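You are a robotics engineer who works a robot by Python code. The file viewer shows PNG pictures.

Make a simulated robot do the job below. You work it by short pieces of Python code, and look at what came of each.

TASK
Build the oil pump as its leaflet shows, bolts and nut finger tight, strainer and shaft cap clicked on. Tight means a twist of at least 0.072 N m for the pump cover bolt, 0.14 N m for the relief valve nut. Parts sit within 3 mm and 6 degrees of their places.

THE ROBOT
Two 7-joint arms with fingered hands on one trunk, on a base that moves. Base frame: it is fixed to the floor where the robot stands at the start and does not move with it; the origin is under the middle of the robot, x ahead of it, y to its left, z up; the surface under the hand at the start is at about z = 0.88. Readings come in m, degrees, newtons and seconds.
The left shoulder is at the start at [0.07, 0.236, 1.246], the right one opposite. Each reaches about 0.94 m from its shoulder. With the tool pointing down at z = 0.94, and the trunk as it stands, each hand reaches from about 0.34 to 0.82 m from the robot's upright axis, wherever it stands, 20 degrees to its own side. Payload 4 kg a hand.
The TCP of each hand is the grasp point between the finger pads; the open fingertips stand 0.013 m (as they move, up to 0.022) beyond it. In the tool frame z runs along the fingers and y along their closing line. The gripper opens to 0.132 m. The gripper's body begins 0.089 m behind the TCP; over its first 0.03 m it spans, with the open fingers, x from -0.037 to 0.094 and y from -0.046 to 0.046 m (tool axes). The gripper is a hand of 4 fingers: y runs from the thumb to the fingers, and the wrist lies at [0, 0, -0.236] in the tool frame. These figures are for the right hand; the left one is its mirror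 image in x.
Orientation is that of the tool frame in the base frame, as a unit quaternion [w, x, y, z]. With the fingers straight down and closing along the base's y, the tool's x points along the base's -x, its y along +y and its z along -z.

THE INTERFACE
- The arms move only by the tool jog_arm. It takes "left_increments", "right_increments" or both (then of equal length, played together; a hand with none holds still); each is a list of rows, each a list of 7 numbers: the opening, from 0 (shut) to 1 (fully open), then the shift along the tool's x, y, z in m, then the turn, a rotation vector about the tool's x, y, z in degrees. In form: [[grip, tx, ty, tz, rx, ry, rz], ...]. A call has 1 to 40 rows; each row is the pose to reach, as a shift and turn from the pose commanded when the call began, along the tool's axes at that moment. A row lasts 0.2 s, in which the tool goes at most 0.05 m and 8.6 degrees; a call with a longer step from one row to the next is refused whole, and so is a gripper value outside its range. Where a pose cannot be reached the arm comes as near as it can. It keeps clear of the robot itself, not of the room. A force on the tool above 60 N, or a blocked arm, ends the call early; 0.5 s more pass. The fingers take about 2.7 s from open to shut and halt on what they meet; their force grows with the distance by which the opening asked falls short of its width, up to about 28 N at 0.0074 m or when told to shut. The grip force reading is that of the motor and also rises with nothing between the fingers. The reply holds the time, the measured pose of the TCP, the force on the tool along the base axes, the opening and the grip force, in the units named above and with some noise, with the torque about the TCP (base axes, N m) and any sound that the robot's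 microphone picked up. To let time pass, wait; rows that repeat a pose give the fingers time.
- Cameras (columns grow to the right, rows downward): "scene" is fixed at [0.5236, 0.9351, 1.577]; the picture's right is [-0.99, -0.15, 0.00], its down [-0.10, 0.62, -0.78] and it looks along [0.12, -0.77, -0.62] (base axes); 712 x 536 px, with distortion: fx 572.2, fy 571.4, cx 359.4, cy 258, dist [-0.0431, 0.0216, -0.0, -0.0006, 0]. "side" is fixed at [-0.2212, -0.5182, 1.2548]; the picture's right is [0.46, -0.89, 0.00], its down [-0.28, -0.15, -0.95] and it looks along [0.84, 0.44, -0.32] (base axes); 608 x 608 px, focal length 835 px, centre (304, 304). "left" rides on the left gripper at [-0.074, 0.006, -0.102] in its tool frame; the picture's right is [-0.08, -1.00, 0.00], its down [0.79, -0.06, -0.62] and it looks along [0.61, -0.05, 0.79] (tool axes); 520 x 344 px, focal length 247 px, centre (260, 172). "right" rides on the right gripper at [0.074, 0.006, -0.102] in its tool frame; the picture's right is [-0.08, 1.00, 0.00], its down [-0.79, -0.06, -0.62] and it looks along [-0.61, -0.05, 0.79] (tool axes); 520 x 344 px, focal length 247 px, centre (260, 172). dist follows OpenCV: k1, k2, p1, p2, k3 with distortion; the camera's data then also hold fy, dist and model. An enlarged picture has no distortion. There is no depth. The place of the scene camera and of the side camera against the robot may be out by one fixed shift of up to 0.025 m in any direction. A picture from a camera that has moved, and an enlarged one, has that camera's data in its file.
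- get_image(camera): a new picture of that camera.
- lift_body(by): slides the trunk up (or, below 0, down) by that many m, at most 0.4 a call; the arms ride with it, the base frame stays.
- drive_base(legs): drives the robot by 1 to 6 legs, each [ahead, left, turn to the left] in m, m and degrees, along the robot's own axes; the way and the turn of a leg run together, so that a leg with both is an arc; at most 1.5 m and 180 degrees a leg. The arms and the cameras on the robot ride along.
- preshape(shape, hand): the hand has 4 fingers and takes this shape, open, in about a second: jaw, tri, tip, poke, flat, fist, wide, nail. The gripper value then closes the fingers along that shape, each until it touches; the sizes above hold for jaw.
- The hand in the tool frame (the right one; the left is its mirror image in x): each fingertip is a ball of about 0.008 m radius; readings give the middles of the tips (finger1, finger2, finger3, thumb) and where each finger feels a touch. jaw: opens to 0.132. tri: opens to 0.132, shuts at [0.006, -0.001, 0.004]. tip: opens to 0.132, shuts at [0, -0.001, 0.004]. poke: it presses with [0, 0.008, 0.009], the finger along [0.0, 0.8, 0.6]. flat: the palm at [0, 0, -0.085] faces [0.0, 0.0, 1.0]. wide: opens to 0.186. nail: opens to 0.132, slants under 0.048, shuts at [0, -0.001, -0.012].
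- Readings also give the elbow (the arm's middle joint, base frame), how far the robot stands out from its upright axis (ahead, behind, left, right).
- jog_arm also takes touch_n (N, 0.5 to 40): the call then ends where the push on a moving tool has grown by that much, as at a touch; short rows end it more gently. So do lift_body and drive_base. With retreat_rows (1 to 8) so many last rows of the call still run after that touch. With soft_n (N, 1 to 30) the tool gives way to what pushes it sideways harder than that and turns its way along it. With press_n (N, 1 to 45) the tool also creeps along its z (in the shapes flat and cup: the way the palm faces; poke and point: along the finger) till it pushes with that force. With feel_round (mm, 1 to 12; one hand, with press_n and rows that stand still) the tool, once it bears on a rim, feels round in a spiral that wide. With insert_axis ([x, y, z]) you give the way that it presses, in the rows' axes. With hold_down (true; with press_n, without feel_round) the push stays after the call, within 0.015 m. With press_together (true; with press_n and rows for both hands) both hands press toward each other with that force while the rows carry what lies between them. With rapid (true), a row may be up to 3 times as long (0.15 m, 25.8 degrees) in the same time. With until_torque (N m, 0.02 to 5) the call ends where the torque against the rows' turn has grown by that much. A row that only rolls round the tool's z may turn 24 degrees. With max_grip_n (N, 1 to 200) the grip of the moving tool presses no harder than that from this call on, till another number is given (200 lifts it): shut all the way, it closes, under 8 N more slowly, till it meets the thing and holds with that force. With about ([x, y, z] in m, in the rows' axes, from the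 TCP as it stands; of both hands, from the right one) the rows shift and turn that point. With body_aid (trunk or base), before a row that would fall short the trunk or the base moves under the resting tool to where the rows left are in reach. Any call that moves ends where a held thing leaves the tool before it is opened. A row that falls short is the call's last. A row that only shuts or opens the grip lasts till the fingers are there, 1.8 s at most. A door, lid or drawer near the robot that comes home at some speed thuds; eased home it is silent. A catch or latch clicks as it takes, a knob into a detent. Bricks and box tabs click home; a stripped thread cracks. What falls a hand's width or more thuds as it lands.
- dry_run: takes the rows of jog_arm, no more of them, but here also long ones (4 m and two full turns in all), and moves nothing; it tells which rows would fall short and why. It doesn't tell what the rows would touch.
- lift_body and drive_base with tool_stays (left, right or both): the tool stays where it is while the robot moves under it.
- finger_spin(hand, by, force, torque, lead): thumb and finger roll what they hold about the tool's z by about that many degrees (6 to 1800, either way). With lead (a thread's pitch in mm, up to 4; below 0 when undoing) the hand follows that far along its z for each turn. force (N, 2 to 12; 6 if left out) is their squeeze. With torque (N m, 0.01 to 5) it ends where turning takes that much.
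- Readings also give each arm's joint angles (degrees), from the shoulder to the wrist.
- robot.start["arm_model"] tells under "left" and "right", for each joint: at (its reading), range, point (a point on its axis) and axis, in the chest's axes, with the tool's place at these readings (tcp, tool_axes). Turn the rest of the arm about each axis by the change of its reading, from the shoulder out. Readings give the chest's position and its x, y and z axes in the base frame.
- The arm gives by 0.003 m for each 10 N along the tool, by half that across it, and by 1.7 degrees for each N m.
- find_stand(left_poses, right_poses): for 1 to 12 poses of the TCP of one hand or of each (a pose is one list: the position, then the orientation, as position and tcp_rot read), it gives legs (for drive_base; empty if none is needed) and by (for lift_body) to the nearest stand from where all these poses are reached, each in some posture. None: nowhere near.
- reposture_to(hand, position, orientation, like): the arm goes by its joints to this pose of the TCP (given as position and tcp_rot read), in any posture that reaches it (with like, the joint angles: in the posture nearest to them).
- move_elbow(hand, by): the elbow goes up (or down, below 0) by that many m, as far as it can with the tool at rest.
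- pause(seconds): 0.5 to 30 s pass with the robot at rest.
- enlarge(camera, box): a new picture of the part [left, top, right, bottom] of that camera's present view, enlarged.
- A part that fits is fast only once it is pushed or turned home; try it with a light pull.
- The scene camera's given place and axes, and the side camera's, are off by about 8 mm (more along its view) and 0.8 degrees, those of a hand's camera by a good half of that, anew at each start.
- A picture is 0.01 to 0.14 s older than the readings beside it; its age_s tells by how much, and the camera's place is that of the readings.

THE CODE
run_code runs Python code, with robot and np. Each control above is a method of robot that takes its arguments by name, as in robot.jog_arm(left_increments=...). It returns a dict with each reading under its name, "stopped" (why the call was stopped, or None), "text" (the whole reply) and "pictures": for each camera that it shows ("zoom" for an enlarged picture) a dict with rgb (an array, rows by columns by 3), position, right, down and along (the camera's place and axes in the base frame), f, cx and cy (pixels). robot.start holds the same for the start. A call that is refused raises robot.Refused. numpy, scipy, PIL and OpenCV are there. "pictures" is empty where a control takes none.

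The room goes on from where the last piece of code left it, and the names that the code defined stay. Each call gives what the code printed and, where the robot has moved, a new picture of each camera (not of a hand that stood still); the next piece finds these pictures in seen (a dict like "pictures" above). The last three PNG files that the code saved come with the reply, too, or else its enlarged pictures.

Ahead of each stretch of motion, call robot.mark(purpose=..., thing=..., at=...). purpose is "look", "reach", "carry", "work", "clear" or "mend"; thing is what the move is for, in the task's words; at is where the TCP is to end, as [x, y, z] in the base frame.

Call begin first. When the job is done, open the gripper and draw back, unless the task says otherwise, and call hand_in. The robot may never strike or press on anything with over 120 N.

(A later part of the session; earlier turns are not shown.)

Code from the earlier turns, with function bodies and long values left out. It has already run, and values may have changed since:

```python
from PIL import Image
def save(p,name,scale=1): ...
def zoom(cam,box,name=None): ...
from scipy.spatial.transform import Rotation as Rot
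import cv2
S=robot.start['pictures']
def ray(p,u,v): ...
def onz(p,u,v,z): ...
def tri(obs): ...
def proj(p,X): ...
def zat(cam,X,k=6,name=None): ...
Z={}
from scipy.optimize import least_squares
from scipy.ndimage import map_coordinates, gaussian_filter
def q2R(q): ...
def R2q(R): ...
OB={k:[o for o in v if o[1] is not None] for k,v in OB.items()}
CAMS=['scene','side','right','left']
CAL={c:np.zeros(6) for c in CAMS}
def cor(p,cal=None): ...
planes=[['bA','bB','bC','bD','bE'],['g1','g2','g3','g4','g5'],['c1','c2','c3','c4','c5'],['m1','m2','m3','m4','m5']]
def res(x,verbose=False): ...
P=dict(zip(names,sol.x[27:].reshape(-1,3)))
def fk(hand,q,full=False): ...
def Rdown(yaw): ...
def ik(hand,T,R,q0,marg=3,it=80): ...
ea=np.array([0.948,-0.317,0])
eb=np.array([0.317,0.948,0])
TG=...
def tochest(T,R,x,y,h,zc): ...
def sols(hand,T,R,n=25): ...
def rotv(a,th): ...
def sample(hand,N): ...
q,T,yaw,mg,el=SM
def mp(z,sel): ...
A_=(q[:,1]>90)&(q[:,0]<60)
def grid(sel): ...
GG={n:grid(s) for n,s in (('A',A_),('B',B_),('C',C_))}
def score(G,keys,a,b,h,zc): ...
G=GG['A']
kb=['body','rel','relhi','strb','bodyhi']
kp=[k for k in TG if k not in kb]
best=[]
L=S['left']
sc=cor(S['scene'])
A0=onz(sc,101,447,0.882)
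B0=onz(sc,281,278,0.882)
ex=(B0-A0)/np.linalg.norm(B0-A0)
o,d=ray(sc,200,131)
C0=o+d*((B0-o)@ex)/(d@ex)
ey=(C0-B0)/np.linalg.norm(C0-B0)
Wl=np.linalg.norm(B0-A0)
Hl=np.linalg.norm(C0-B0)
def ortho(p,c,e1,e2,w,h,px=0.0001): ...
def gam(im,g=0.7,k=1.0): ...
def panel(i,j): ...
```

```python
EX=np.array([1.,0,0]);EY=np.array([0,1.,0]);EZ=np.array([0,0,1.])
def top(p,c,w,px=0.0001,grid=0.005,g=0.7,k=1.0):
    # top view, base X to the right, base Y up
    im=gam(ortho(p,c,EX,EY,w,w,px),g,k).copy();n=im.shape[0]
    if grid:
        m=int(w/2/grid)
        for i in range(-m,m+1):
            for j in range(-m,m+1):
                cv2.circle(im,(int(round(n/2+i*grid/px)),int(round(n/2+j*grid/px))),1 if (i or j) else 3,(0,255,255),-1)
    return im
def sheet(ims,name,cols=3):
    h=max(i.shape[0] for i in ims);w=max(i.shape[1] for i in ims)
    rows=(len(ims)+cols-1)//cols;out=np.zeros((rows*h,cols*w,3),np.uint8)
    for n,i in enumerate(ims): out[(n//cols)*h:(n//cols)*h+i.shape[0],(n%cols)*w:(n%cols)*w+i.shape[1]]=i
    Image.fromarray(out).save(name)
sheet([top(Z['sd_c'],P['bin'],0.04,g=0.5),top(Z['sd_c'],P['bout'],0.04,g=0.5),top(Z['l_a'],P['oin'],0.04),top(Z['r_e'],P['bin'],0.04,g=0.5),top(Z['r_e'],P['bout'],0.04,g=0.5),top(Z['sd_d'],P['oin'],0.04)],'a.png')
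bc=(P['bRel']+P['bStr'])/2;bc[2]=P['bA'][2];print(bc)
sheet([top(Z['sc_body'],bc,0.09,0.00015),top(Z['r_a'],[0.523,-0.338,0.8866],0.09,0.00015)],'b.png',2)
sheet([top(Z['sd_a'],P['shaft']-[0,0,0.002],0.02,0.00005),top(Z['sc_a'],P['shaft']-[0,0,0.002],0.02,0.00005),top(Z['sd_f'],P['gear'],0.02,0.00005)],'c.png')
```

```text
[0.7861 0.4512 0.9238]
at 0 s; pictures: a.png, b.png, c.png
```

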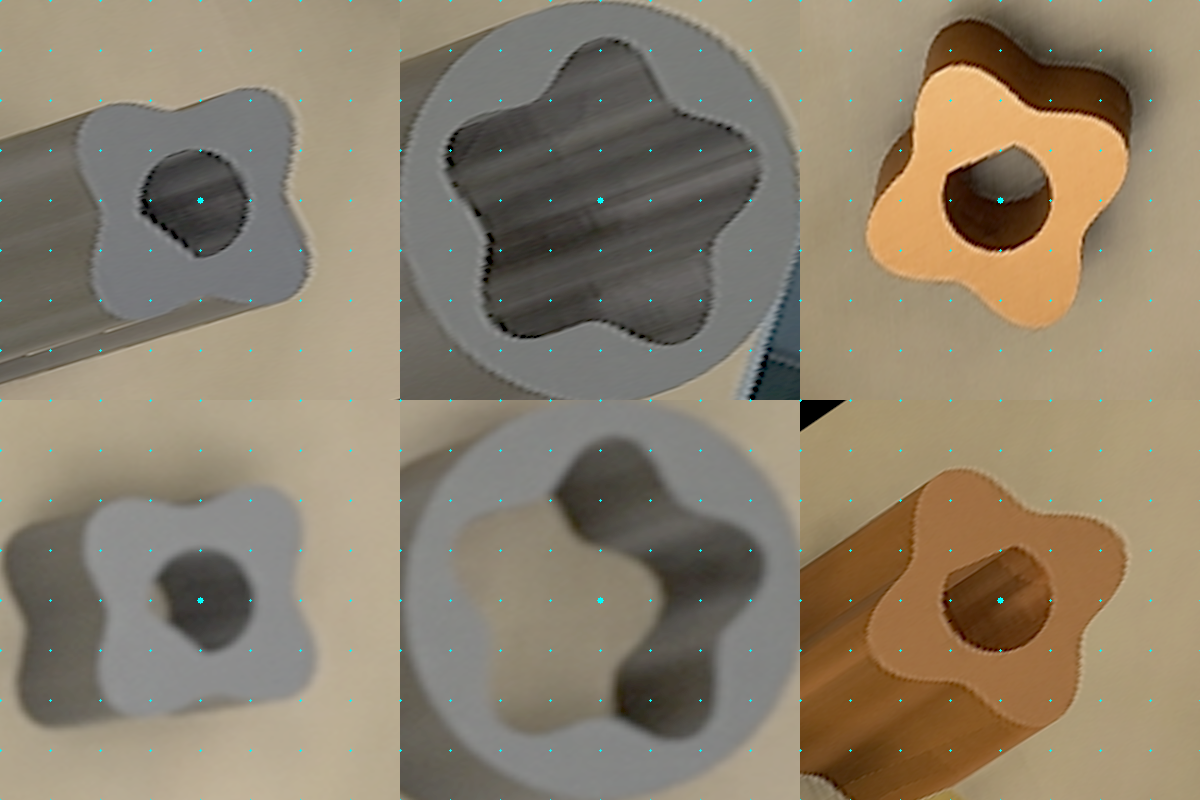

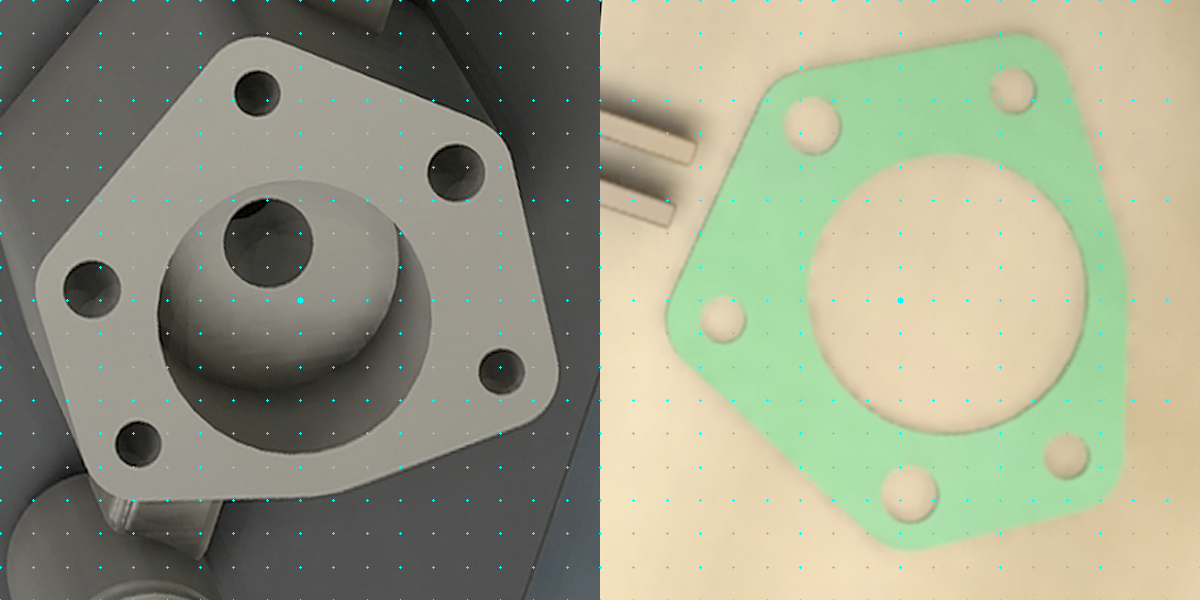

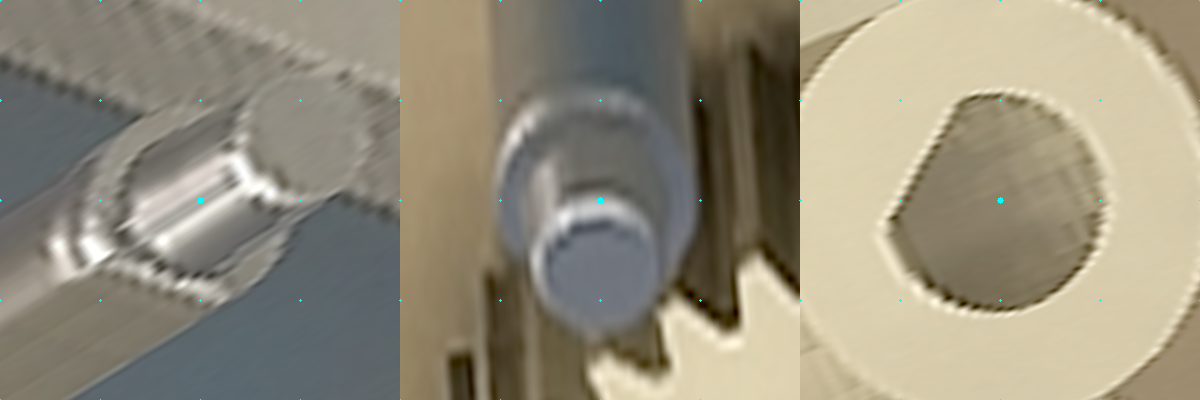

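```python
H='right'
st=dict(robot.start);LOG=[]
def upd(r,show=True):
    global st
    st=r;LOG.append({k:v for k,v in r.items() if k!='pictures'})
    if show: brief(r)
    return r
def pos(r=None): return np.array((r or st)[H+'_position'],float)
def rot(r=None): return q2R((r or st)[H+'_tcp_rot'])
def yawof(R): return np.degrees(np.arctan2(-R[0,1],R[1,1]))
def brief(r):
    R=rot(r)
    print('t',r['time_s'],'p',pos(r),'yaw %.1f'%yawof(R),'tilt',np.degrees(R[:2,2]).round(2),'F',r[H+'_ft_force'],'w',r[H+'_grip_width'],'gf',r[H+'_grip_force'],'| stop:',r['stopped'])
    extra=[l for l in r['text'].split('\n') if l.split(':')[0] not in robot.start or 'touch' in l]
    extra=[l for l in extra if l.strip()]
    if extra: print('   ',extra)
def basepose(): return np.array(st['robot x, y, heading'],float)
def legto(x,y,h):
    b=basepose();th=np.radians(h-b[2]);d=Rot.from_euler('z',-b[2],degrees=True).apply([x-b[0],y-b[1],0])[:2]
    if abs(th)>1e-6:
        s,c=np.sin(th)/th,(1-np.cos(th))/th;d=np.linalg.solve([[s,-c],[c,s]],d)
    return [float(d[0]),float(d[1]),float(np.degrees(th))]
def mkrows(wps,R1=None,g0=None,g1=None,vmax=0.04,acc=0.014,rspan=(0,1),gspan=(0,1),rnd=0.04,yaw=None,p0=None,R0=None,vend=0.0):
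    p0=pos() if p0 is None else np.array(p0,float);R0=rot() if R0 is None else R0
    W=[p0]+[np.array(w,float) for w in wps];pts=[W[0]]
    for i in range(1,len(W)-1):
        a,b,c=W[i-1],W[i],W[i+1];la,lc=np.linalg.norm(b-a),np.linalg.norm(c-b)
        s=b+(a-b)*min(rnd,la/2)/max(la,1e-9);e=b+(c-b)*min(rnd,lc/2)/max(lc,1e-9)
        pts+=[(1-t)**2*s+2*t*(1-t)*b+t*t*e for t in np.linspace(0,1,12)]
    pts=np.array(pts+[W[-1]]);s=np.r_[0,np.cumsum(np.linalg.norm(np.diff(pts,axis=0),axis=1))];L=max(s[-1],1e-9)
    if yaw is not None:
        y0=yawof(R0);y0=(y0+115)%360-115   # continuous range -115..245
        E=Rot.from_matrix(Rdown(y0).T@R0).as_rotvec();E1=np.zeros(3) if R1 is None else Rot.from_matrix(Rdown(yaw).T@R1).as_rotvec()
        Rf=lambda f:Rdown(y0+(yaw-y0)*f)@Rot.from_rotvec(E*(1-f)+E1*f).as_matrix()
    else:
        rv=np.zeros(3) if R1 is None else Rot.from_matrix(R0.T@R1).as_rotvec()
        Rf=lambda f:R0@Rot.from_rotvec(rv*f).as_matrix()
    cl=lambda u,sp:float(np.clip((u-sp[0])/(sp[1]-sp[0]),0,1))
    # time-scale so that step limits hold
    us=np.linspace(0,1,401);ang=np.array([0]+[np.degrees(np.linalg.norm(Rot.from_matrix(Rf(cl(us[i],rspan)).T@Rf(cl(us[i+1],rspan))).as_rotvec())) for i in range(400)])
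    cost=np.maximum(np.r_[0,np.full(400,L/400/vmax)],ang/7.8);cc=np.cumsum(cost)+us*1e-9;Tt=cc[-1]
    ramp=max(vmax/acc,1e-3)
    if Tt>=ramp: n=Tt+ramp;vp=1.0
    else: n=2*np.sqrt(Tt*ramp);vp=np.sqrt(Tt/ramp)
    N=max(1,int(np.ceil(n)));rows=[];ta=ramp*vp
    for i in range(1,N+1):
        t=n*i/N
        c=t*t/2/ramp if t<ta else (Tt-(n-t)**2/2/ramp if t>n-ta else vp*ta/2+vp*(t-ta))
        u=float(np.interp(c,cc,us)) if i<N else 1.0
        p=np.array([np.interp(u*L,s,pts[:,k]) for k in range(3)]) if L>1e-8 else p0
        g=GR[0] if g1 is None else (GR[0] if g0 is None else g0)*(1-cl(u,gspan))+g1*cl(u,gspan)
        rows.append([float(g)]+[float(v) for v in np.r_[R0.T@(p-p0),np.degrees(Rot.from_matrix(R0.T@Rf(cl(u,rspan))).as_rotvec())]])
    return rows
GR=[1.0]
def jog(rows,show=True,**kw):
    r=robot.jog_arm(**{H+'_increments':rows},**kw);GR[0]=rows[-1][0];return upd(r,show)
def dry(rows):
    t=robot.dry_run(**{H+'_increments':rows})['text'];return t
def go(wps,w=None,check=True,kw={},hold=0,**k):
    rows=mkrows(wps,g1=None if w is None else w/0.132,**k);rows+=[rows[-1]]*hold
    if check and len(rows)>4:
        t=dry(rows)
        if 'short' in t and not t.lower().startswith('no row'): print('DRY:',t); 
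    return jog(rows,**kw)
print(dry(mkrows([pos()+[0,0.1,0]])))
SPOT=(-0.02*ea+0.34*eb)[:2]
robot.mark(purpose='reach',thing='drive shaft',at=[0.58,-0.016,0.96])
r=upd(robot.drive_base(legs=[legto(*SPOT,28)]));print(SPOT,basepose())
r=upd(robot.preshape(shape='tip',hand='right'));print(r['text'])
```

```text
every row is in reach
right fingertips at the last pose, as now bent (base frame): [[0.454, -0.116, 1.155], [0.477, -0.116, 1.155], [0.5, -0.116, 1.155], [0.477, -0.265, 1.156]]
t 2.9 p [0.645  0.2985 1.1595] yaw 27.5 tilt [-0.11 -0.03] F [0.5, -0.5, 0.4] w 0.1319 gf 0.1 | stop: None
[0.0888 0.3287] [ 0.0883  0.3381 27.4   ]
t 3.8 p [0.6447 0.299  1.1597] yaw 27.5 tilt [-0.14  0.08] F [-0.6, 0.3, -0.4] w 0.132 gf 0.1 | stop: None
time_s: 3.8
left_position: [0.3916, 0.7116, 1.1568]
left_tcp_rot: [-0.001, -0.239, 0.971, 0.0]
left_ft_force: [0.1, -0.5, -0.5]
left_ft_torque: [0.01, 0.01, 0.02]
left_grip_width: 0.132
left_grip_force: 0.1
left_shape: jaw
left_fingertips: [[-0.0229, 0.0738, 0.005], [0.0, 0.0734, 0.0049], [0.0223, 0.074, 0.0042], [-0.0006, -0.0767, 0.0038]]
left_joint angles: [140.1, 38.5, -112.5, 115.8, -83.7, 38.6, -108.3]
left_elbow: [0.1235, 0.8393, 1.4584]
right_position: [0.6447, 0.299, 1.1597]
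right_tcp_rot: [-0.001, -0.238, 0.971, 0.001]
right_ft_force: [-0.6, 0.3, -0.4]
right_ft_torque: [0.0, 0.01, 0.02]
right_grip_width: 0.132
right_grip_force: 0.1
right_shape: tip
right_fingertips: [[0.0221, 0.1015, -0.0111], [-0.0001, 0.0744, 0.005], [-0.0231, 0.1007, -0.0107], [0.0007, -0.0765, 0.0039]]
right_joint angles: [-20.3, 146.5, 30.4, 110.6, -63.5, 45.9, 58.0]
right_elbow: [0.4525, 0.0609, 1.5153]
trunk travel left (down, up): [-0.725, 0.215]
robot x, y, heading: [0.0883, 0.3379, 27.4]
stands out: [0.545, 0.288, 0.505, 0.496]
chest position: [0.0889, 0.336, 1.2451]
chest axes: [[0.8867, 0.4623, -0.0029], [-0.4623, 0.8867, 0.0002], [0.0027, 0.0012, 1.0]]
at 4 s; pictures: scene, right, left, side
```

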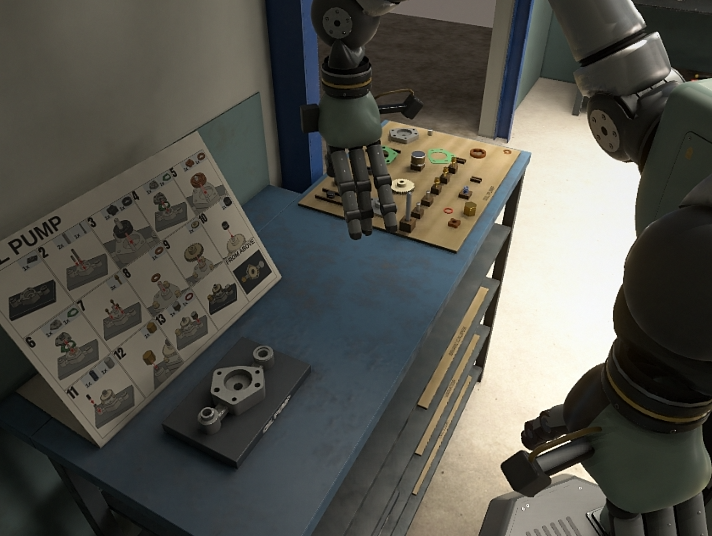

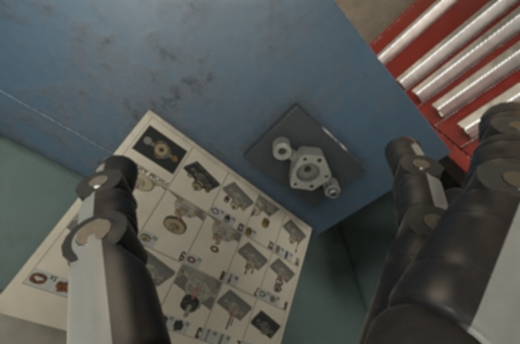

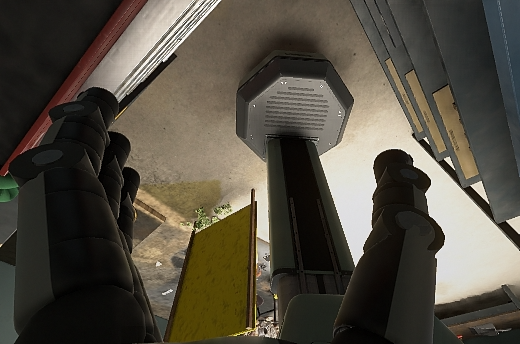

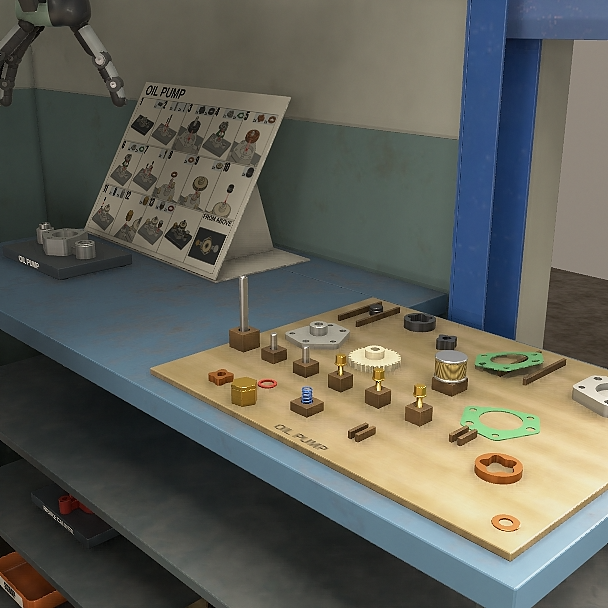

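```python
def cur(cam):
    p=robot.get_image(camera=cam)['pictures'][cam];p['cam']=cam;return p
def zat(cam,X,k=6,name=None):
    p=S[cam] if cam in('scene','side') else cur(cam)
    u,v=proj(cor(p),X);Hh,W=p['rgb'].shape[:2]
    w=W/k/2;h=Hh/k/2
    u=min(max(u,w),W-w);v=min(max(v,h),Hh-h)
    r=robot.enlarge(camera=cam,box=[float(u-w),float(v-h),float(u+w),float(v+h)])
    z=r['pictures']['zoom'];z['cam']=cam
    z['st']={a:b for a,b in (r if H+'_position' in r else st).items() if a not in('pictures','text')}
    if name: save(z,name)
    return z
def mark(p,Xs,g=0.8,k=1.0,sc=1):
    im=gam(np.asarray(p['rgb']),g,k).copy()
    if sc!=1: im=cv2.resize(im,None,fx=sc,fy=sc,interpolation=cv2.INTER_CUBIC)
    for X in Xs:
        u,v=proj(cor(p),X)*sc-0.5
        if abs(u)<5000 and abs(v)<5000: cv2.drawMarker(im,(int(round(u)),int(round(v))),(255,0,255),cv2.MARKER_CROSS,9,1)
    return im
def circ(im,p,c,r,col=(0,255,255),sc=1,e1=EX,e2=EY,n=48):
    t=np.linspace(0,2*np.pi,n,endpoint=False)
    for u,v in proj(cor(p),np.array(c)+r*(np.cos(t)[:,None]*e1+np.sin(t)[:,None]*e2))*sc-0.5:
        if 0<=u<im.shape[1]-1 and 0<=v<im.shape[0]-1: im[int(round(v)),int(round(u))]=col
    return im
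def ball(im,p,c,r=0.008,col=(0,255,0),sc=1):
    q=cor(p);d=np.array(c)-q['position'];d/=np.linalg.norm(d);e1=np.cross(d,EZ);e1/=np.linalg.norm(e1);return circ(im,p,c,r,col,sc,e1,np.cross(d,e1))
def tips(r=None):
    r=r or st;return pos(r)+np.array(r[H+'_fingertips'])@rot(r).T
rr=robot.enlarge(camera='right',box=[0,0,100,100]);print(rr.keys(),rr['text'][:300])
Z['r_body1']=zat('right',P['bA']*0.5+P['bC']*0.5,5)
Z['sc_e']=zat('scene',[0.42,-0.33,0.89],6)
Z['sc_f']=zat('scene',tips()[1],6);Z['sd_tip']=zat('side',tips()[3],6)
sheet([mark(Z['r_body1'],[P[k] for k in('bA','bB','bC','bD','bE','bRel','bStr')],sc=2)],'a.png',1)
save(Z['sc_e'],'b.png')
ims=[]
for k in('sc_f','sd_tip'):
    im=mark(Z[k],[],0.55)
    for t in tips(): ball(im,Z[k],t)
    ims.append(im)
sheet(ims,'c.png',2)
```

```text
dict_keys(['stopped', 'text', '3.44 times; it has an f, cx and cy of its own', 'pictures']) 3.44 times; it has an f, cx and cy of its own
at 4 s; pictures: a.png, b.png, c.png
```

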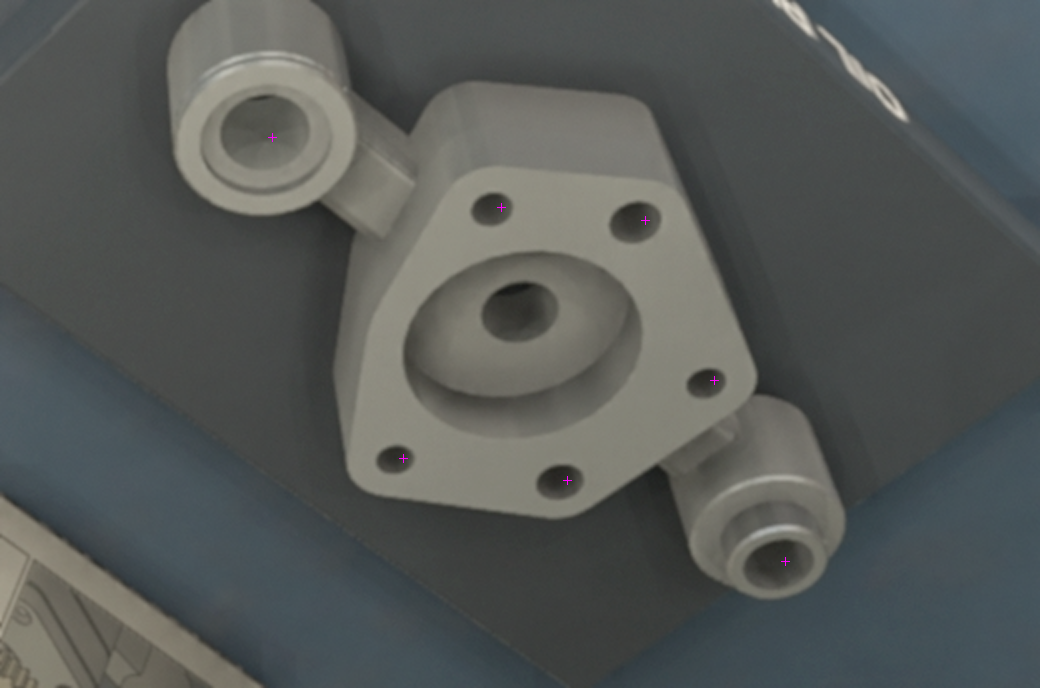

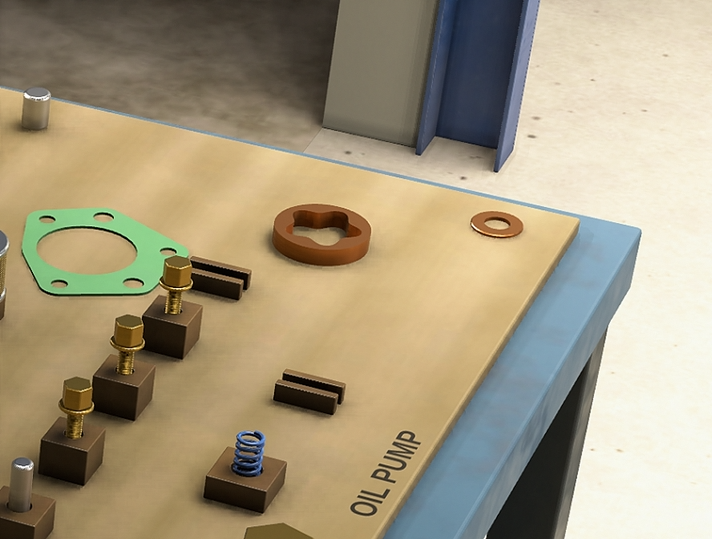

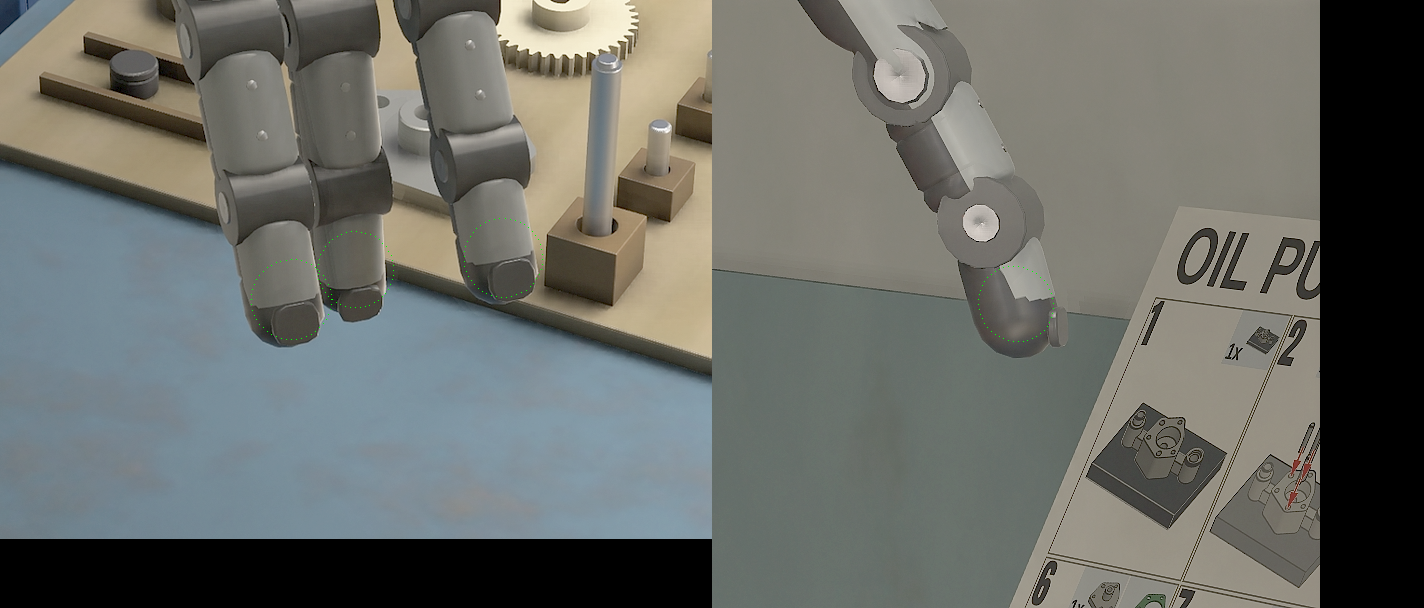

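```python
for i in range(3):
    p=cur('right');print(p['position'],p['along'],p['right'])
OB['bA'].append(('r_body1',395.5/2,459.5/2));OB['bB'].append(('r_body1',492/2,208.5/2));OB['bC'].append(('r_body1',635.5/2,222.5/2));OB['bD'].append(('r_body1',706.5/2,383/2));OB['bE'].append(('r_body1',560.5/2,482/2))
OB['bRel'].append(('r_body1',777.5/2,564.5/2));OB['bStr'].append(('r_body1',264.5/2,139/2))
# pillar
sc=cor(S['scene']);sd=cor(S['side'])
def vline(p1,u1,v1,p2,u2,v2):
    o1,d1=ray(p1,u1,v1);o2,d2=ray(p2,u2,v2);t=np.linalg.solve(np.c_[d1[:2],-d2[:2]],(o2-o1)[:2]);X=o1+t[0]*d1;return X[:2],(X@ea).round(3),(X@eb).round(3)
print(vline(sc,282,187,sd,450,320),vline(sc,310,188,sd,487,335),vline(sc,323,178,sd,518,345))
robot.mark(purpose='reach',thing='drive shaft',at=[0.58,-0.016,0.96])
rows=mkrows([[0.585,0.0,1.08],[0.5803,-0.0163,1.0]],yaw=-18.5,g1=0.04/0.132,rspan=(0,0.85))
print(len(rows),dry(rows))
```

```text
[0.5764 0.2691 1.2607] [ 0.5664  0.2417 -0.788 ] [-0.3918  0.92    0.0006]
[0.5764 0.2691 1.2607] [ 0.5664  0.2417 -0.788 ] [-0.3918  0.92    0.0006]
[0.5764 0.2691 1.2607] [ 0.5664  0.2417 -0.788 ] [-0.3918  0.92    0.0006]
(array([ 0.889 , -0.1706]), np.float64(0.897), np.float64(0.12)) (array([ 0.8387, -0.2384]), np.float64(0.871), np.float64(0.04)) (array([ 0.8153, -0.2857]), np.float64(0.863), np.float64(-0.012))
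13 every row is in reach
right fingertips at the last pose, as now bent (base frame): [[0.59, 0.086, 1.011], [0.603, 0.053, 0.995], [0.633, 0.071, 1.012], [0.555, -0.089, 0.997]]
at 4 s; pictures: scene, side
```

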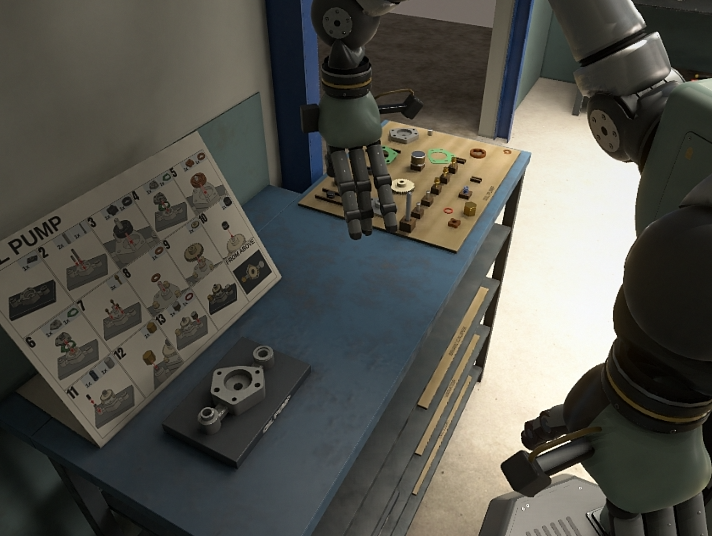

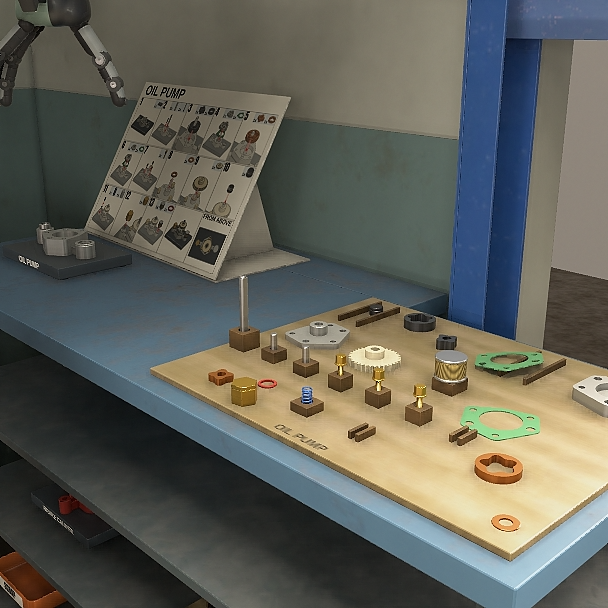

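```python
r=jog(rows);print(r['right_fingertips'],r['right_joint angles'],r['chest position'])
Z['r_sh1']=zat('right',P['shaft'],2.5);Z['sd_sh1']=zat('side',P['shaft']+[0,0,0.015],6);Z['sc_sh1']=zat('scene',P['shaft']+[0,0,0.01],6)
ims=[]
for k in('sc_sh1','sd_sh1'):
    im=mark(Z[k],[P['shaft']],0.55)
    for t in tips(): ball(im,Z[k],t)
    ims.append(im)
sheet(ims,'c.png',2)
im=mark(Z['r_sh1'],list(P.values()),sc=2)
for t in tips(): ball(im,Z['r_sh1'],t,sc=2)
sheet([im],'a.png',1)
```

```text
t 7.6 p [ 0.5811 -0.0183  1.0012] yaw -18.5 tilt [ 0.09 -0.13] F [-0.3, -0.3, -0.7] w 0.0396 gf 0.0 | stop: None
    ["right joints allow a turn about the tool's z of: [110.0, -240.0]"]
[[0.0228, 0.0991, -0.0082], [-0.0002, 0.0279, 0.0055], [-0.0233, 0.1026, -0.0137], [-0.0004, -0.03, 0.0038]] [26.6, 126.3, -42.6, 125.9, -62.3, 19.4, 65.6] [0.0882, 0.3346, 1.2453]
at 8 s; pictures: scene, right, side, c.png, a.png
```

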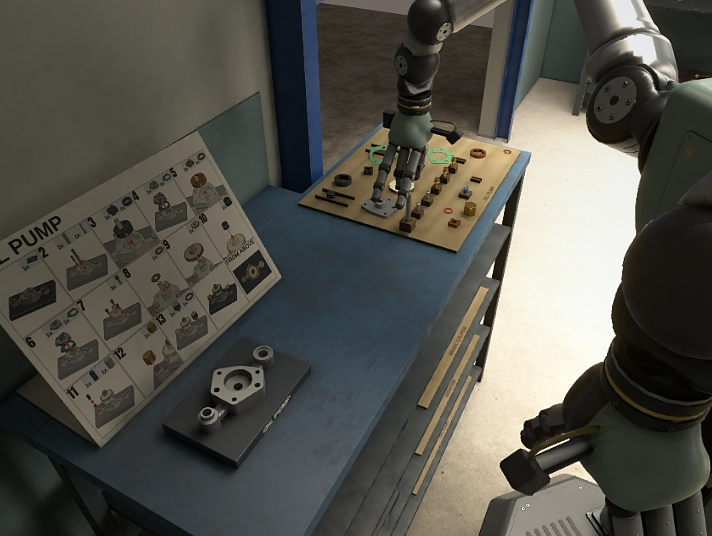

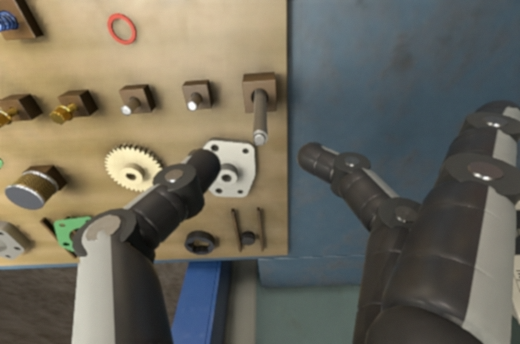

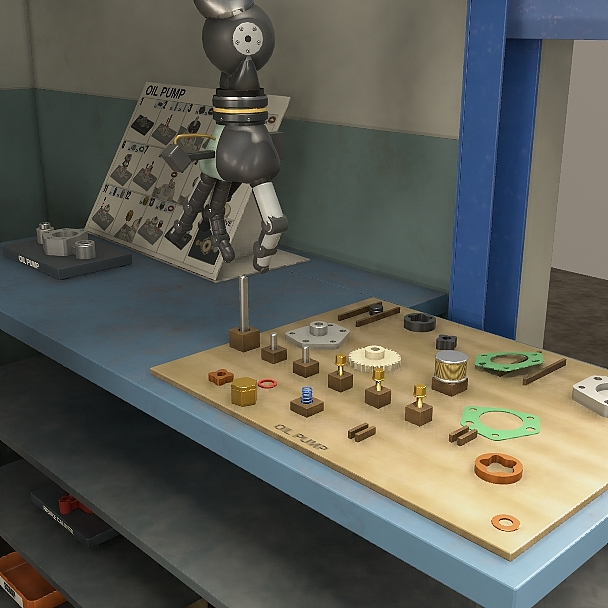

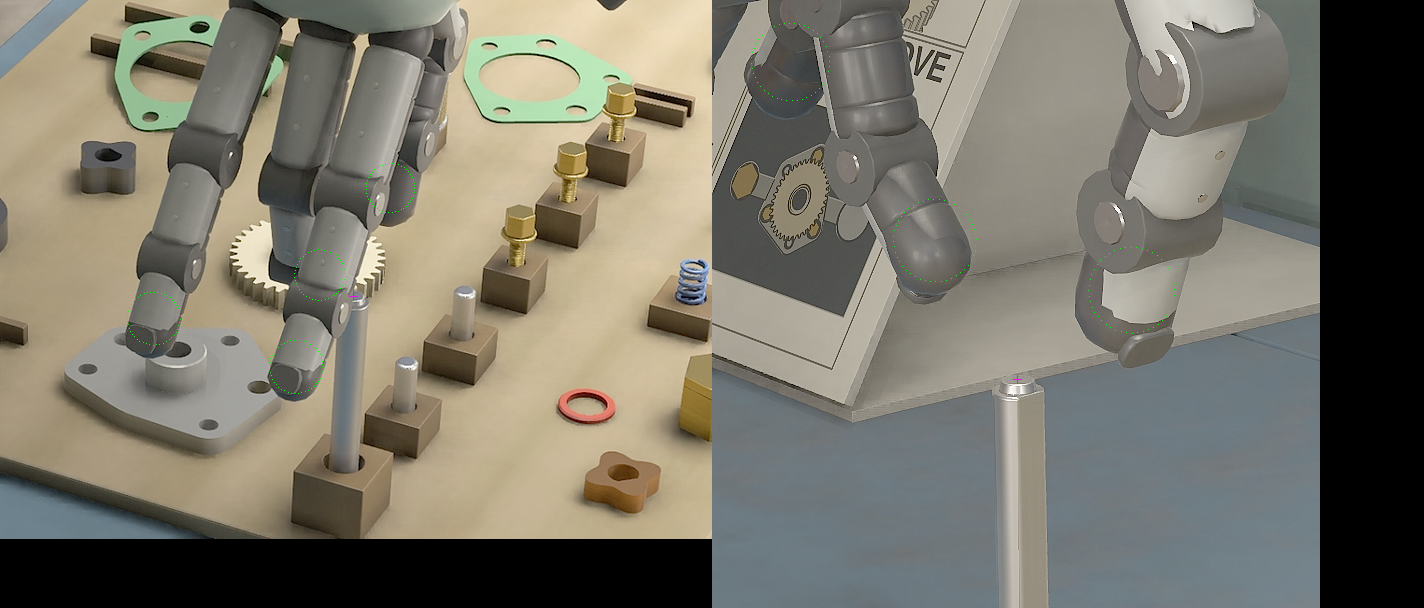

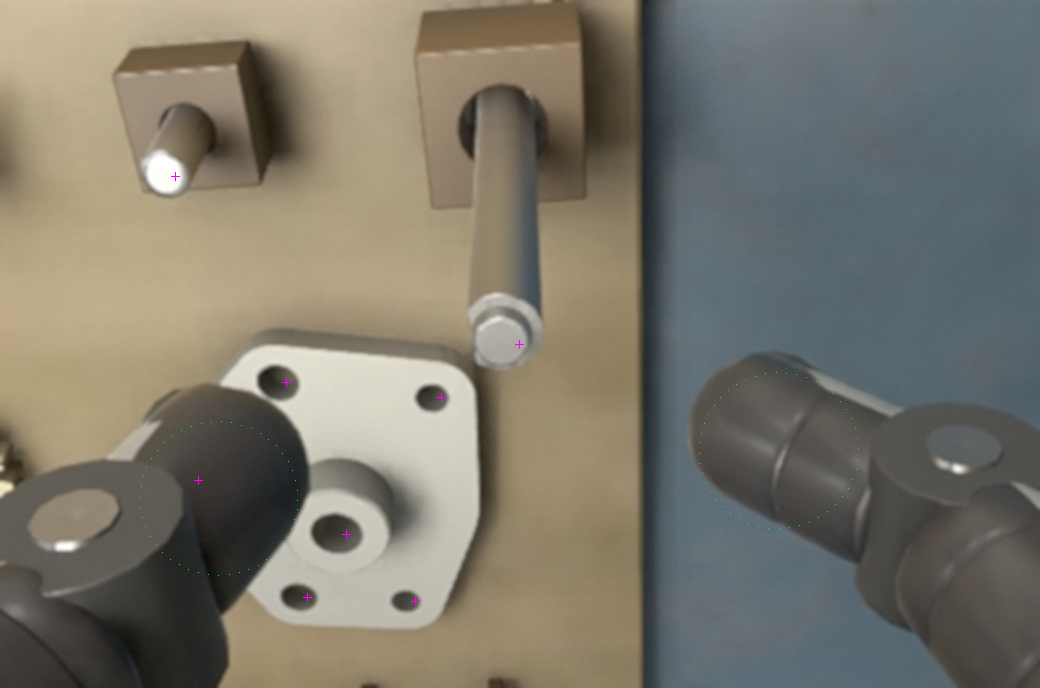

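```python
from scipy.optimize import minimize
def fitc(p,X,r,srch=0.003,dr=0.0,arc=None,px=0.00006,sig=None):
    # circle in the level plane through X; returns centre, radius, score
    X=np.array(X,float);w=2*(r+dr+srch)+0.002
    im=ortho(p,X,EX,EY,w,w,px).astype(np.float32);n=im.shape[0]
    im=np.log(im+12);sg=sig or 2.0
    gx=np.stack([gaussian_filter(im[...,c],sg,order=(0,1)) for c in range(3)],-1);gy=np.stack([gaussian_filter(im[...,c],sg,order=(1,0)) for c in range(3)],-1)
    t=np.radians(np.arange(0,360,5) if arc is None else np.concatenate([np.arange(a,b,5) for a,b in arc]));ct,stt=np.cos(t),-np.sin(t)
    c0=w/2/px
    def sc(dx,dy,rr):
        u=(c0+(np.asarray(dx)[...,None]+rr*ct)/px).astype(np.float32);v=(c0+(-np.asarray(dy)[...,None]+rr*stt)/px).astype(np.float32)
        u=u.reshape(-1,len(t));v=v.reshape(-1,len(t))
        g=cv2.remap(gx,u,v,cv2.INTER_LINEAR)*ct[:,None]+cv2.remap(gy,u,v,cv2.INTER_LINEAR)*stt[:,None]
        return np.sqrt(np.linalg.norm(g,axis=-1)).mean(-1)
    def search(cx,cy,rs,hw,stp):
        g=np.arange(-hw,hw+1e-9,stp);DX,DY=[a.ravel() for a in np.meshgrid(cx+g,cy+g)];b=(-1,)
        for rr in rs:
            s=sc(DX,DY,rr);i=s.argmax()
            if s[i]>b[0]: b=(s[i],DX[i],DY[i],rr)
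        return b
    b=search(0,0,np.arange(r-dr,r+dr+1e-9,0.0001),srch,0.0001)
    b=search(b[1],b[2],np.arange(b[3]-0.0001,b[3]+0.00011,0.000025) if dr else [r],0.00012,0.00002)
    return X+[b[1],b[2],0],b[3],b[0]
RAD={'bA':.0034,'bB':.0034,'bD':.0034,'bC':.0043,'bE':.0043,'g1':.0034,'g3':.0034,'g5':.0034,'g2':.0043,'g4':.0043,'c2':.0034,'c4':.0034,'c5':.0034,'c1':.0043,'c3':.0043,'cB':.0055,
 'm1':.0034,'m3':.0034,'m5':.0034,'m2':.0043,'m4':.0043,'oring':.0072,'bout':.02,'gear':.0055,'bin':.0055,'oin':.0055,'bRel':.0064,'bStr':.0105}
for n,(u,v) in {'shaft':(501,342),'d1':(165,174),'c3':(278,382),'c4':(431,397),'cB':(337,533),'c1':(299,597),'c5':(405,601)}.items(): OB[n].append(('r_sh1',u/2,v/2))
Z['r_sh1b']=zat('right',P['oring'],5);Z['r_sh1c']=zat('right',P['gear'],5);Z['r_sh1d']=zat('right',P['bout'],6)
for n,k in [('oring','r_sh1b'),('gear','r_sh1c'),('bout','r_sh1d')]:
    c,r_,s=fitc(Z[k],P[n],RAD[n],0.003,0.0004);OB[n].append((k,*proj(cor(Z[k]),c)));print(n,c-P[n],r_,s)
for n in RAD:
    out=[]
    for i,(k,u,v) in enumerate(OB[n]):
        X=onz(cor(Z[k]),u,v,P[n][2]);c,r_,s=fitc(Z[k],X,RAD[n],0.0008,0.0004);uv=proj(cor(Z[k]),c)
        out.append('%s %.2f (%.1f %.1f)'%(k,r_*1000,*(uv-[u,v])))
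        if np.abs(uv-[u,v]).max()<(4 if n=='bout' else 2): OB[n][i]=(k,*uv)
    print(n,' | '.join(out))
```

```text
oring [-0.0001 -0.0011  0.    ] 0.0073 0.4287557181218639
gear [-0.0007 -0.0014  0.    ] 0.005249999999999999 0.32332775401089414
bout [-0.0006 -0.0016  0.    ] 0.02005 0.2554259876212567
bA sc_body 3.40 (0.6 0.1) | sd_body 3.45 (0.4 -0.1) | r_body1 3.15 (-0.2 0.3)
bB sc_body 3.42 (0.1 -0.1) | sd_body 3.45 (0.1 0.2) | r_body1 3.22 (0.0 0.6)
bD sc_body 3.40 (0.0 0.1) | sd_body 3.47 (-0.1 -0.1) | r_body1 3.20 (0.0 0.3)
bC sc_body 4.28 (-0.1 -0.0) | sd_body 4.30 (1.3 0.6) | r_body1 4.12 (0.0 0.2)
bE sc_body 4.28 (0.1 -0.1) | sd_body 4.35 (-0.4 -0.0) | r_body1 4.05 (-0.2 0.3)
g1 sc_c 3.30 (0.4 1.1) | sd_e 3.50 (0.5 0.3) | r_a 3.50 (0.4 0.5)
g3 sd_e 3.50 (-0.0 0.7) | r_a 3.35 (0.6 -0.3)
g5 sc_c 3.30 (-0.3 0.6) | sd_e 3.50 (0.3 0.3) | r_a 3.27 (0.1 -0.7)
g2 sc_c 4.20 (1.0 1.0) | sd_e 4.35 (-0.2 0.8) | r_a 4.42 (0.1 0.3)
g4 sc_c 4.22 (0.1 0.5) | sd_e 4.35 (0.3 0.8) | r_a 4.17 (0.4 -0.4)
c2 sc_a 3.32 (0.0 0.8) | sd_f 3.45 (-0.2 1.0) | r_c 3.20 (-0.0 0.1)
c4 sc_a 3.35 (0.1 0.2) | sd_a 3.45 (-0.1 0.2) | r_sh1 2.97 (0.7 0.8)
c5 sc_a 3.32 (0.3 0.0) | sd_f 3.45 (0.9 0.0) | r_c 3.17 (0.3 -0.1) | r_sh1 2.92 (0.4 0.3)
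c1 sc_a 4.17 (0.2 0.6) | sd_f 4.30 (0.2 0.1) | r_c 4.05 (0.2 0.3) | r_sh1 3.80 (0.1 0.3)
c3 sc_a 4.17 (-0.3 0.3) | sd_a 4.33 (-0.2 0.5) | r_c 4.07 (-0.3 0.1) | r_sh1 3.82 (0.3 0.6)
cB sc_a 5.30 (0.2 0.5) | sd_a 5.42 (0.5 1.3) | r_sh1 5.00 (0.0 0.5)
m1 sc_b 3.20 (0.2 0.1) | r_b 2.90 (0.8 0.1)
m3 sc_b 3.17 (0.3 0.6) | r_b 2.90 (0.0 0.0)
m5 sc_b 3.25 (-0.2 0.1) | r_b 2.95 (-0.1 0.0)
m2 sc_b 4.03 (0.3 0.5) | r_b 3.80 (-0.0 -0.0)
m4 sc_b 4.10 (-0.5 0.2) | r_b 3.82 (0.8 0.7)
oring sc_d 7.28 (0.2 0.3) | sd_d 7.38 (-0.0 -0.1) | r_d 7.35 (0.6 1.5) | l_a 7.53 (2.0 1.6) | r_sh1b 7.30 (-0.0 0.0)
bout sc_b 19.50 (1.5 1.4) | sd_c 20.12 (0.4 -0.1) | r_e 19.90 (-0.3 1.7) | r_sh1d 20.05 (-0.0 -0.0)
gear sc_a 5.17 (0.0 -0.1) | sd_f 5.42 (0.2 0.8) | r_c 5.10 (0.1 0.8) | r_sh1c 5.25 (-0.0 -0.0)
bin sc_b 5.22 (-0.4 0.3) | sd_c 5.42 (0.8 1.4) | r_e 5.00 (0.9 0.1)
oin sc_d 5.35 (0.2 0.0) | sd_d 5.40 (-1.9 0.5) | r_d 5.25 (1.5 0.2) | l_a 5.40 (-2.1 0.5)
bRel sc_body 6.33 (-0.5 0.5) | sd_body 6.35 (-0.5 -0.0) | r_body1 6.17 (0.7 0.3)
bStr sc_body 10.05 (0.5 1.3) | sd_body 10.75 (-0.6 -0.3) | r_body1 10.73 (0.8 0.9)
at 8 s; pictures: 068_zoom.png, 070_zoom.png, 072_zoom.png
```

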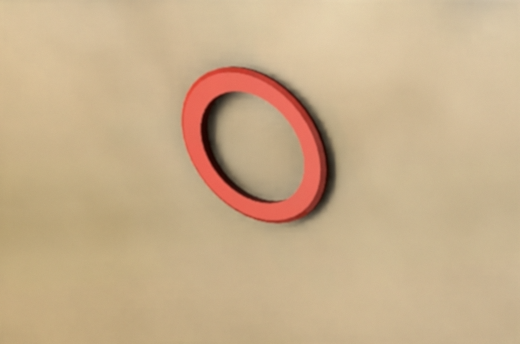

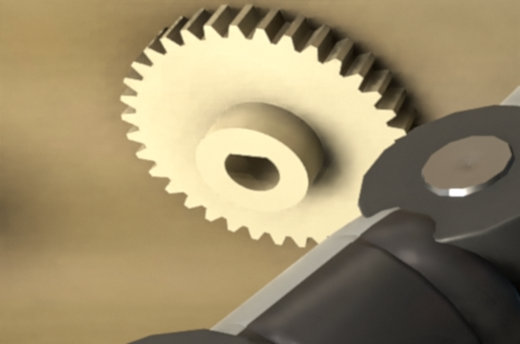

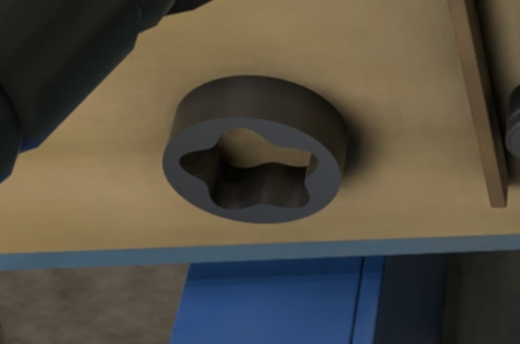

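```python
from scipy.sparse import lil_matrix
def posekey(p): return tuple(np.round(p['position'],4))+(p['cam'],)
PLANES=planes
def bundle(extra=None,verbose=True):
    global P
    names=[n for n in OB if len(OB[n])>=2]
    used=sorted({k for n in names for k,_,_ in OB[n]})
    pk=sorted({posekey(Z[k]) for k in used if Z[k]['cam'] in('left','right')})
    X0=np.array([P[n] if n in P else tri([(cor(Z[k]),u,v) for k,u,v in OB[n]])[0] for n in names])
    byp={k:[(i,u,v) for i,n in enumerate(names) for kk,u,v in OB[n] if kk==k] for k in used}
    byp={k:(np.array([t[0] for t in v]),np.array([t[1:] for t in v])) for k,v in byp.items()}
    n0=27+6*len(pk)
    def res(x,vb=False):
        cal={c:x[6*i:6*i+6] for i,c in enumerate(CAMS)};sh=x[24:27];pp=x[27:n0].reshape(-1,6);X=x[n0:].reshape(-1,3);r=[]
        for k in used:
            p=Z[k];c=cal[p['cam']]
            if p['cam'] in('left','right'): c=c+pp[pk.index(posekey(p))]
            e=proj(cor(p,{p['cam']:c}),X[byp[k][0]])-byp[k][1];r.append(e.ravel()/0.6)
            if vb:
                for i,ee in zip(byp[k][0],e):
                    if np.abs(ee).max()>1.6: print('res',names[i],k,ee)
        for pl in PLANES:
            z=X[[names.index(n) for n in pl],2];r.append((z-z.mean())/0.00007)
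        for c in CAMS:
            fx=c in('scene','side');M=np.stack([S[c]['right'],S[c]['down'],S[c]['along']],1)
            r.append(cal[c][:3]/np.radians(0.5 if fx else 0.3));r.append((cal[c][3:]-(M.T@sh if fx else 0))/(0.005 if fx else 0.003))
        r.append(sh/0.012);r.append((pp/np.r_[[np.radians(0.07)]*3,[0.0003]*3]).ravel())
        if extra: r.append(extra(cal,dict(zip(names,X))))
        return np.concatenate(r)
    x0=np.r_[np.concatenate([CAL[c] for c in CAMS]),np.zeros(3+6*len(pk)),X0.ravel()]
    sol=least_squares(res,x0,loss='soft_l1',f_scale=2,x_scale=0.001,max_nfev=25)
    res(sol.x,verbose)
    cov=np.linalg.inv(sol.jac.T@sol.jac);sd_=np.sqrt(np.diag(cov))
    for i,c in enumerate(CAMS):
        CAL[c]=sol.x[6*i:6*i+6].copy()
        if verbose: print(c,np.degrees(CAL[c][:3]).round(2),(CAL[c][3:]*1000).round(1),'+-',(sd_[6*i+3:6*i+6]*1000).round(1))
    if verbose: print('pose corr',[np.r_[np.degrees(p[:3]),p[3:]*1000].round(2).tolist() for p in sol.x[27:n0].reshape(-1,6)],'sd pt',sd_[n0:n0+3]*1000)
    P.update(dict(zip(names,sol.x[n0:].reshape(-1,3))))
bundle()
for n in('shaft','d1','d2','bC','bE','g1','oring'): print(n,P[n])
ims=[]
for k in('sc_sh1','sd_sh1','r_sh1'):
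    im=mark(Z[k],[P['shaft']],0.55)
    for t in tips(): ball(im,Z[k],t)
    ims.append(im)
sheet([ims[0][130:480,80:480],ims[1][130:480,120:520],ims[2][:,60:460]],'c.png',3)
```

```text
res bout sc_b [-0.0412  2.5404]
scene [0.06 0.06 0.02] [-8.9 10.3 -4.9] +- [1.9 2.6 2.5]
side [-0.19  0.25 -0.13] [-8.  -2.7 20.7] +- [1.6 2.8 1.6]
right [ 0.17 -0.17  0.22] [ 0.4 -3.8  1.7] +- [1.1 1.9 2.1]
left [-0.02  0.09  0.1 ] [-2.   2.9 -2.7] +- [1.8 2.2 2.5]
pose corr [[-0.03, 0.01, 0.02, -0.11, -0.07, 0.05], [0.01, -0.03, -0.01, 0.09, 0.09, -0.06], [-0.0, 0.0, 0.01, -0.02, 0.03, -0.02], [0.02, 0.0, 0.0, 0.02, -0.06, 0.03]] sd pt [1.2302 1.2544 2.7672]
shaft [ 0.5786 -0.0162  0.9722]
d1 [ 0.5612 -0.066   0.9161]
d2 [ 0.5437 -0.1159  0.9163]
bC [0.7538 0.4513 0.9217]
bE [0.8083 0.4686 0.9217]
g1 [ 0.5457 -0.3605  0.8856]
oring [ 0.4968 -0.0941  0.8866]
at 8 s; pictures: c.png
```

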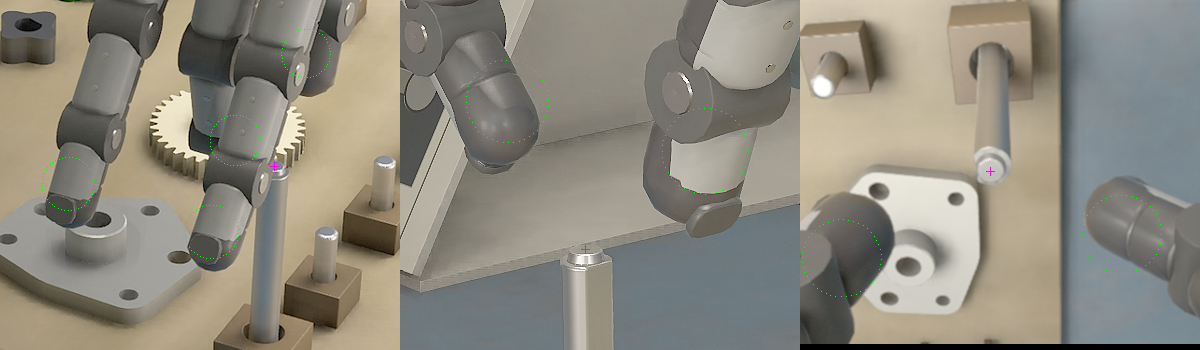

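```python
tp=tips();t0_=tips(Z['sd_tip']['st'])
FIX=[('sd_sh1',tp[1],220,253),('sd_sh1',tp[3],408,305),('sd_tip',t0_[3],303,320),('r_sh1',tp[1],381,214),('r_sh1',tp[3],111,235),('sc_sh1',tp[2],153,330),('sc_sh1',tp[0],297,372)]
def extra(cal,PP):
    r=[]
    for k,X,u,v in FIX:
        p=cor(Z[k],cal);d=np.linalg.norm(X-p['position']);r+=list((proj(p,X)-[u,v])*d/p['f']/0.0008)
    return np.array(r)
bundle(extra);print(extra(CAL,P)*0.8)
for n in('shaft','d1','d2','bC','bE','g1','oring'): print(n,P[n])
print(onz(cor(Z['r_sh1']),251,63,P['shaft'][2]-0.066),onz(cor(Z['sd_a']),131,397,P['shaft'][2]-0.066))
print(tri([(cor(Z['r_sh1']),251.5,63.5),(cor(Z['sd_a']),131.5,397),(cor(Z['sc_a']),422,372)]))
```

```text
res bout sc_b [-0.0605  2.5634]
scene [0.06 0.03 0.01] [-9.8  6.3 -8.5] +- [1.6 1.2 1.8]
side [-0.18  0.21 -0.14] [-5.8 -7.  19. ] +- [1.3 1.2 1.2]
right [ 0.17 -0.15  0.19] [-0.3  0.4 -1.1] +- [0.5 0.5 0.6]
left [-0.    0.24  0.17] [-1.6  4.  -5.7] +- [1.7 2.  2.5]
pose corr [[-0.04, -0.01, 0.01, -0.31, -0.07, -0.01], [0.01, 0.02, 0.0, 0.4, 0.08, 0.03], [-0.0, 0.01, 0.01, -0.02, 0.03, -0.04], [0.05, -0.01, 0.0, -0.02, -0.13, -0.01]] sd pt [0.7337 0.7641 0.6675]
[ 0.0267  0.452   1.7137  0.1601 -0.672  -0.9089  0.1917  0.1818 -0.4794  0.7046  0.1035 -0.5171 -0.3003  1.3685]
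shaft [ 0.5801 -0.0171  0.9767]
d1 [ 0.5628 -0.0669  0.9205]
d2 [ 0.5453 -0.1169  0.9207]
bC [0.7554 0.4512 0.9262]
bE [0.81   0.4686 0.9262]
g1 [ 0.5474 -0.3619  0.8899]
oring [ 0.4983 -0.0951  0.8909]
[ 0.5792 -0.0176  0.9107] [ 0.579  -0.0176  0.9107]
(array([ 0.5799, -0.0173,  0.91  ]), [np.float64(0.000439218847933424), np.float64(0.0003647519496088367), np.float64(0.00041807661863400207)])
at 8 s; pictures: none, as the robot has not moved
```

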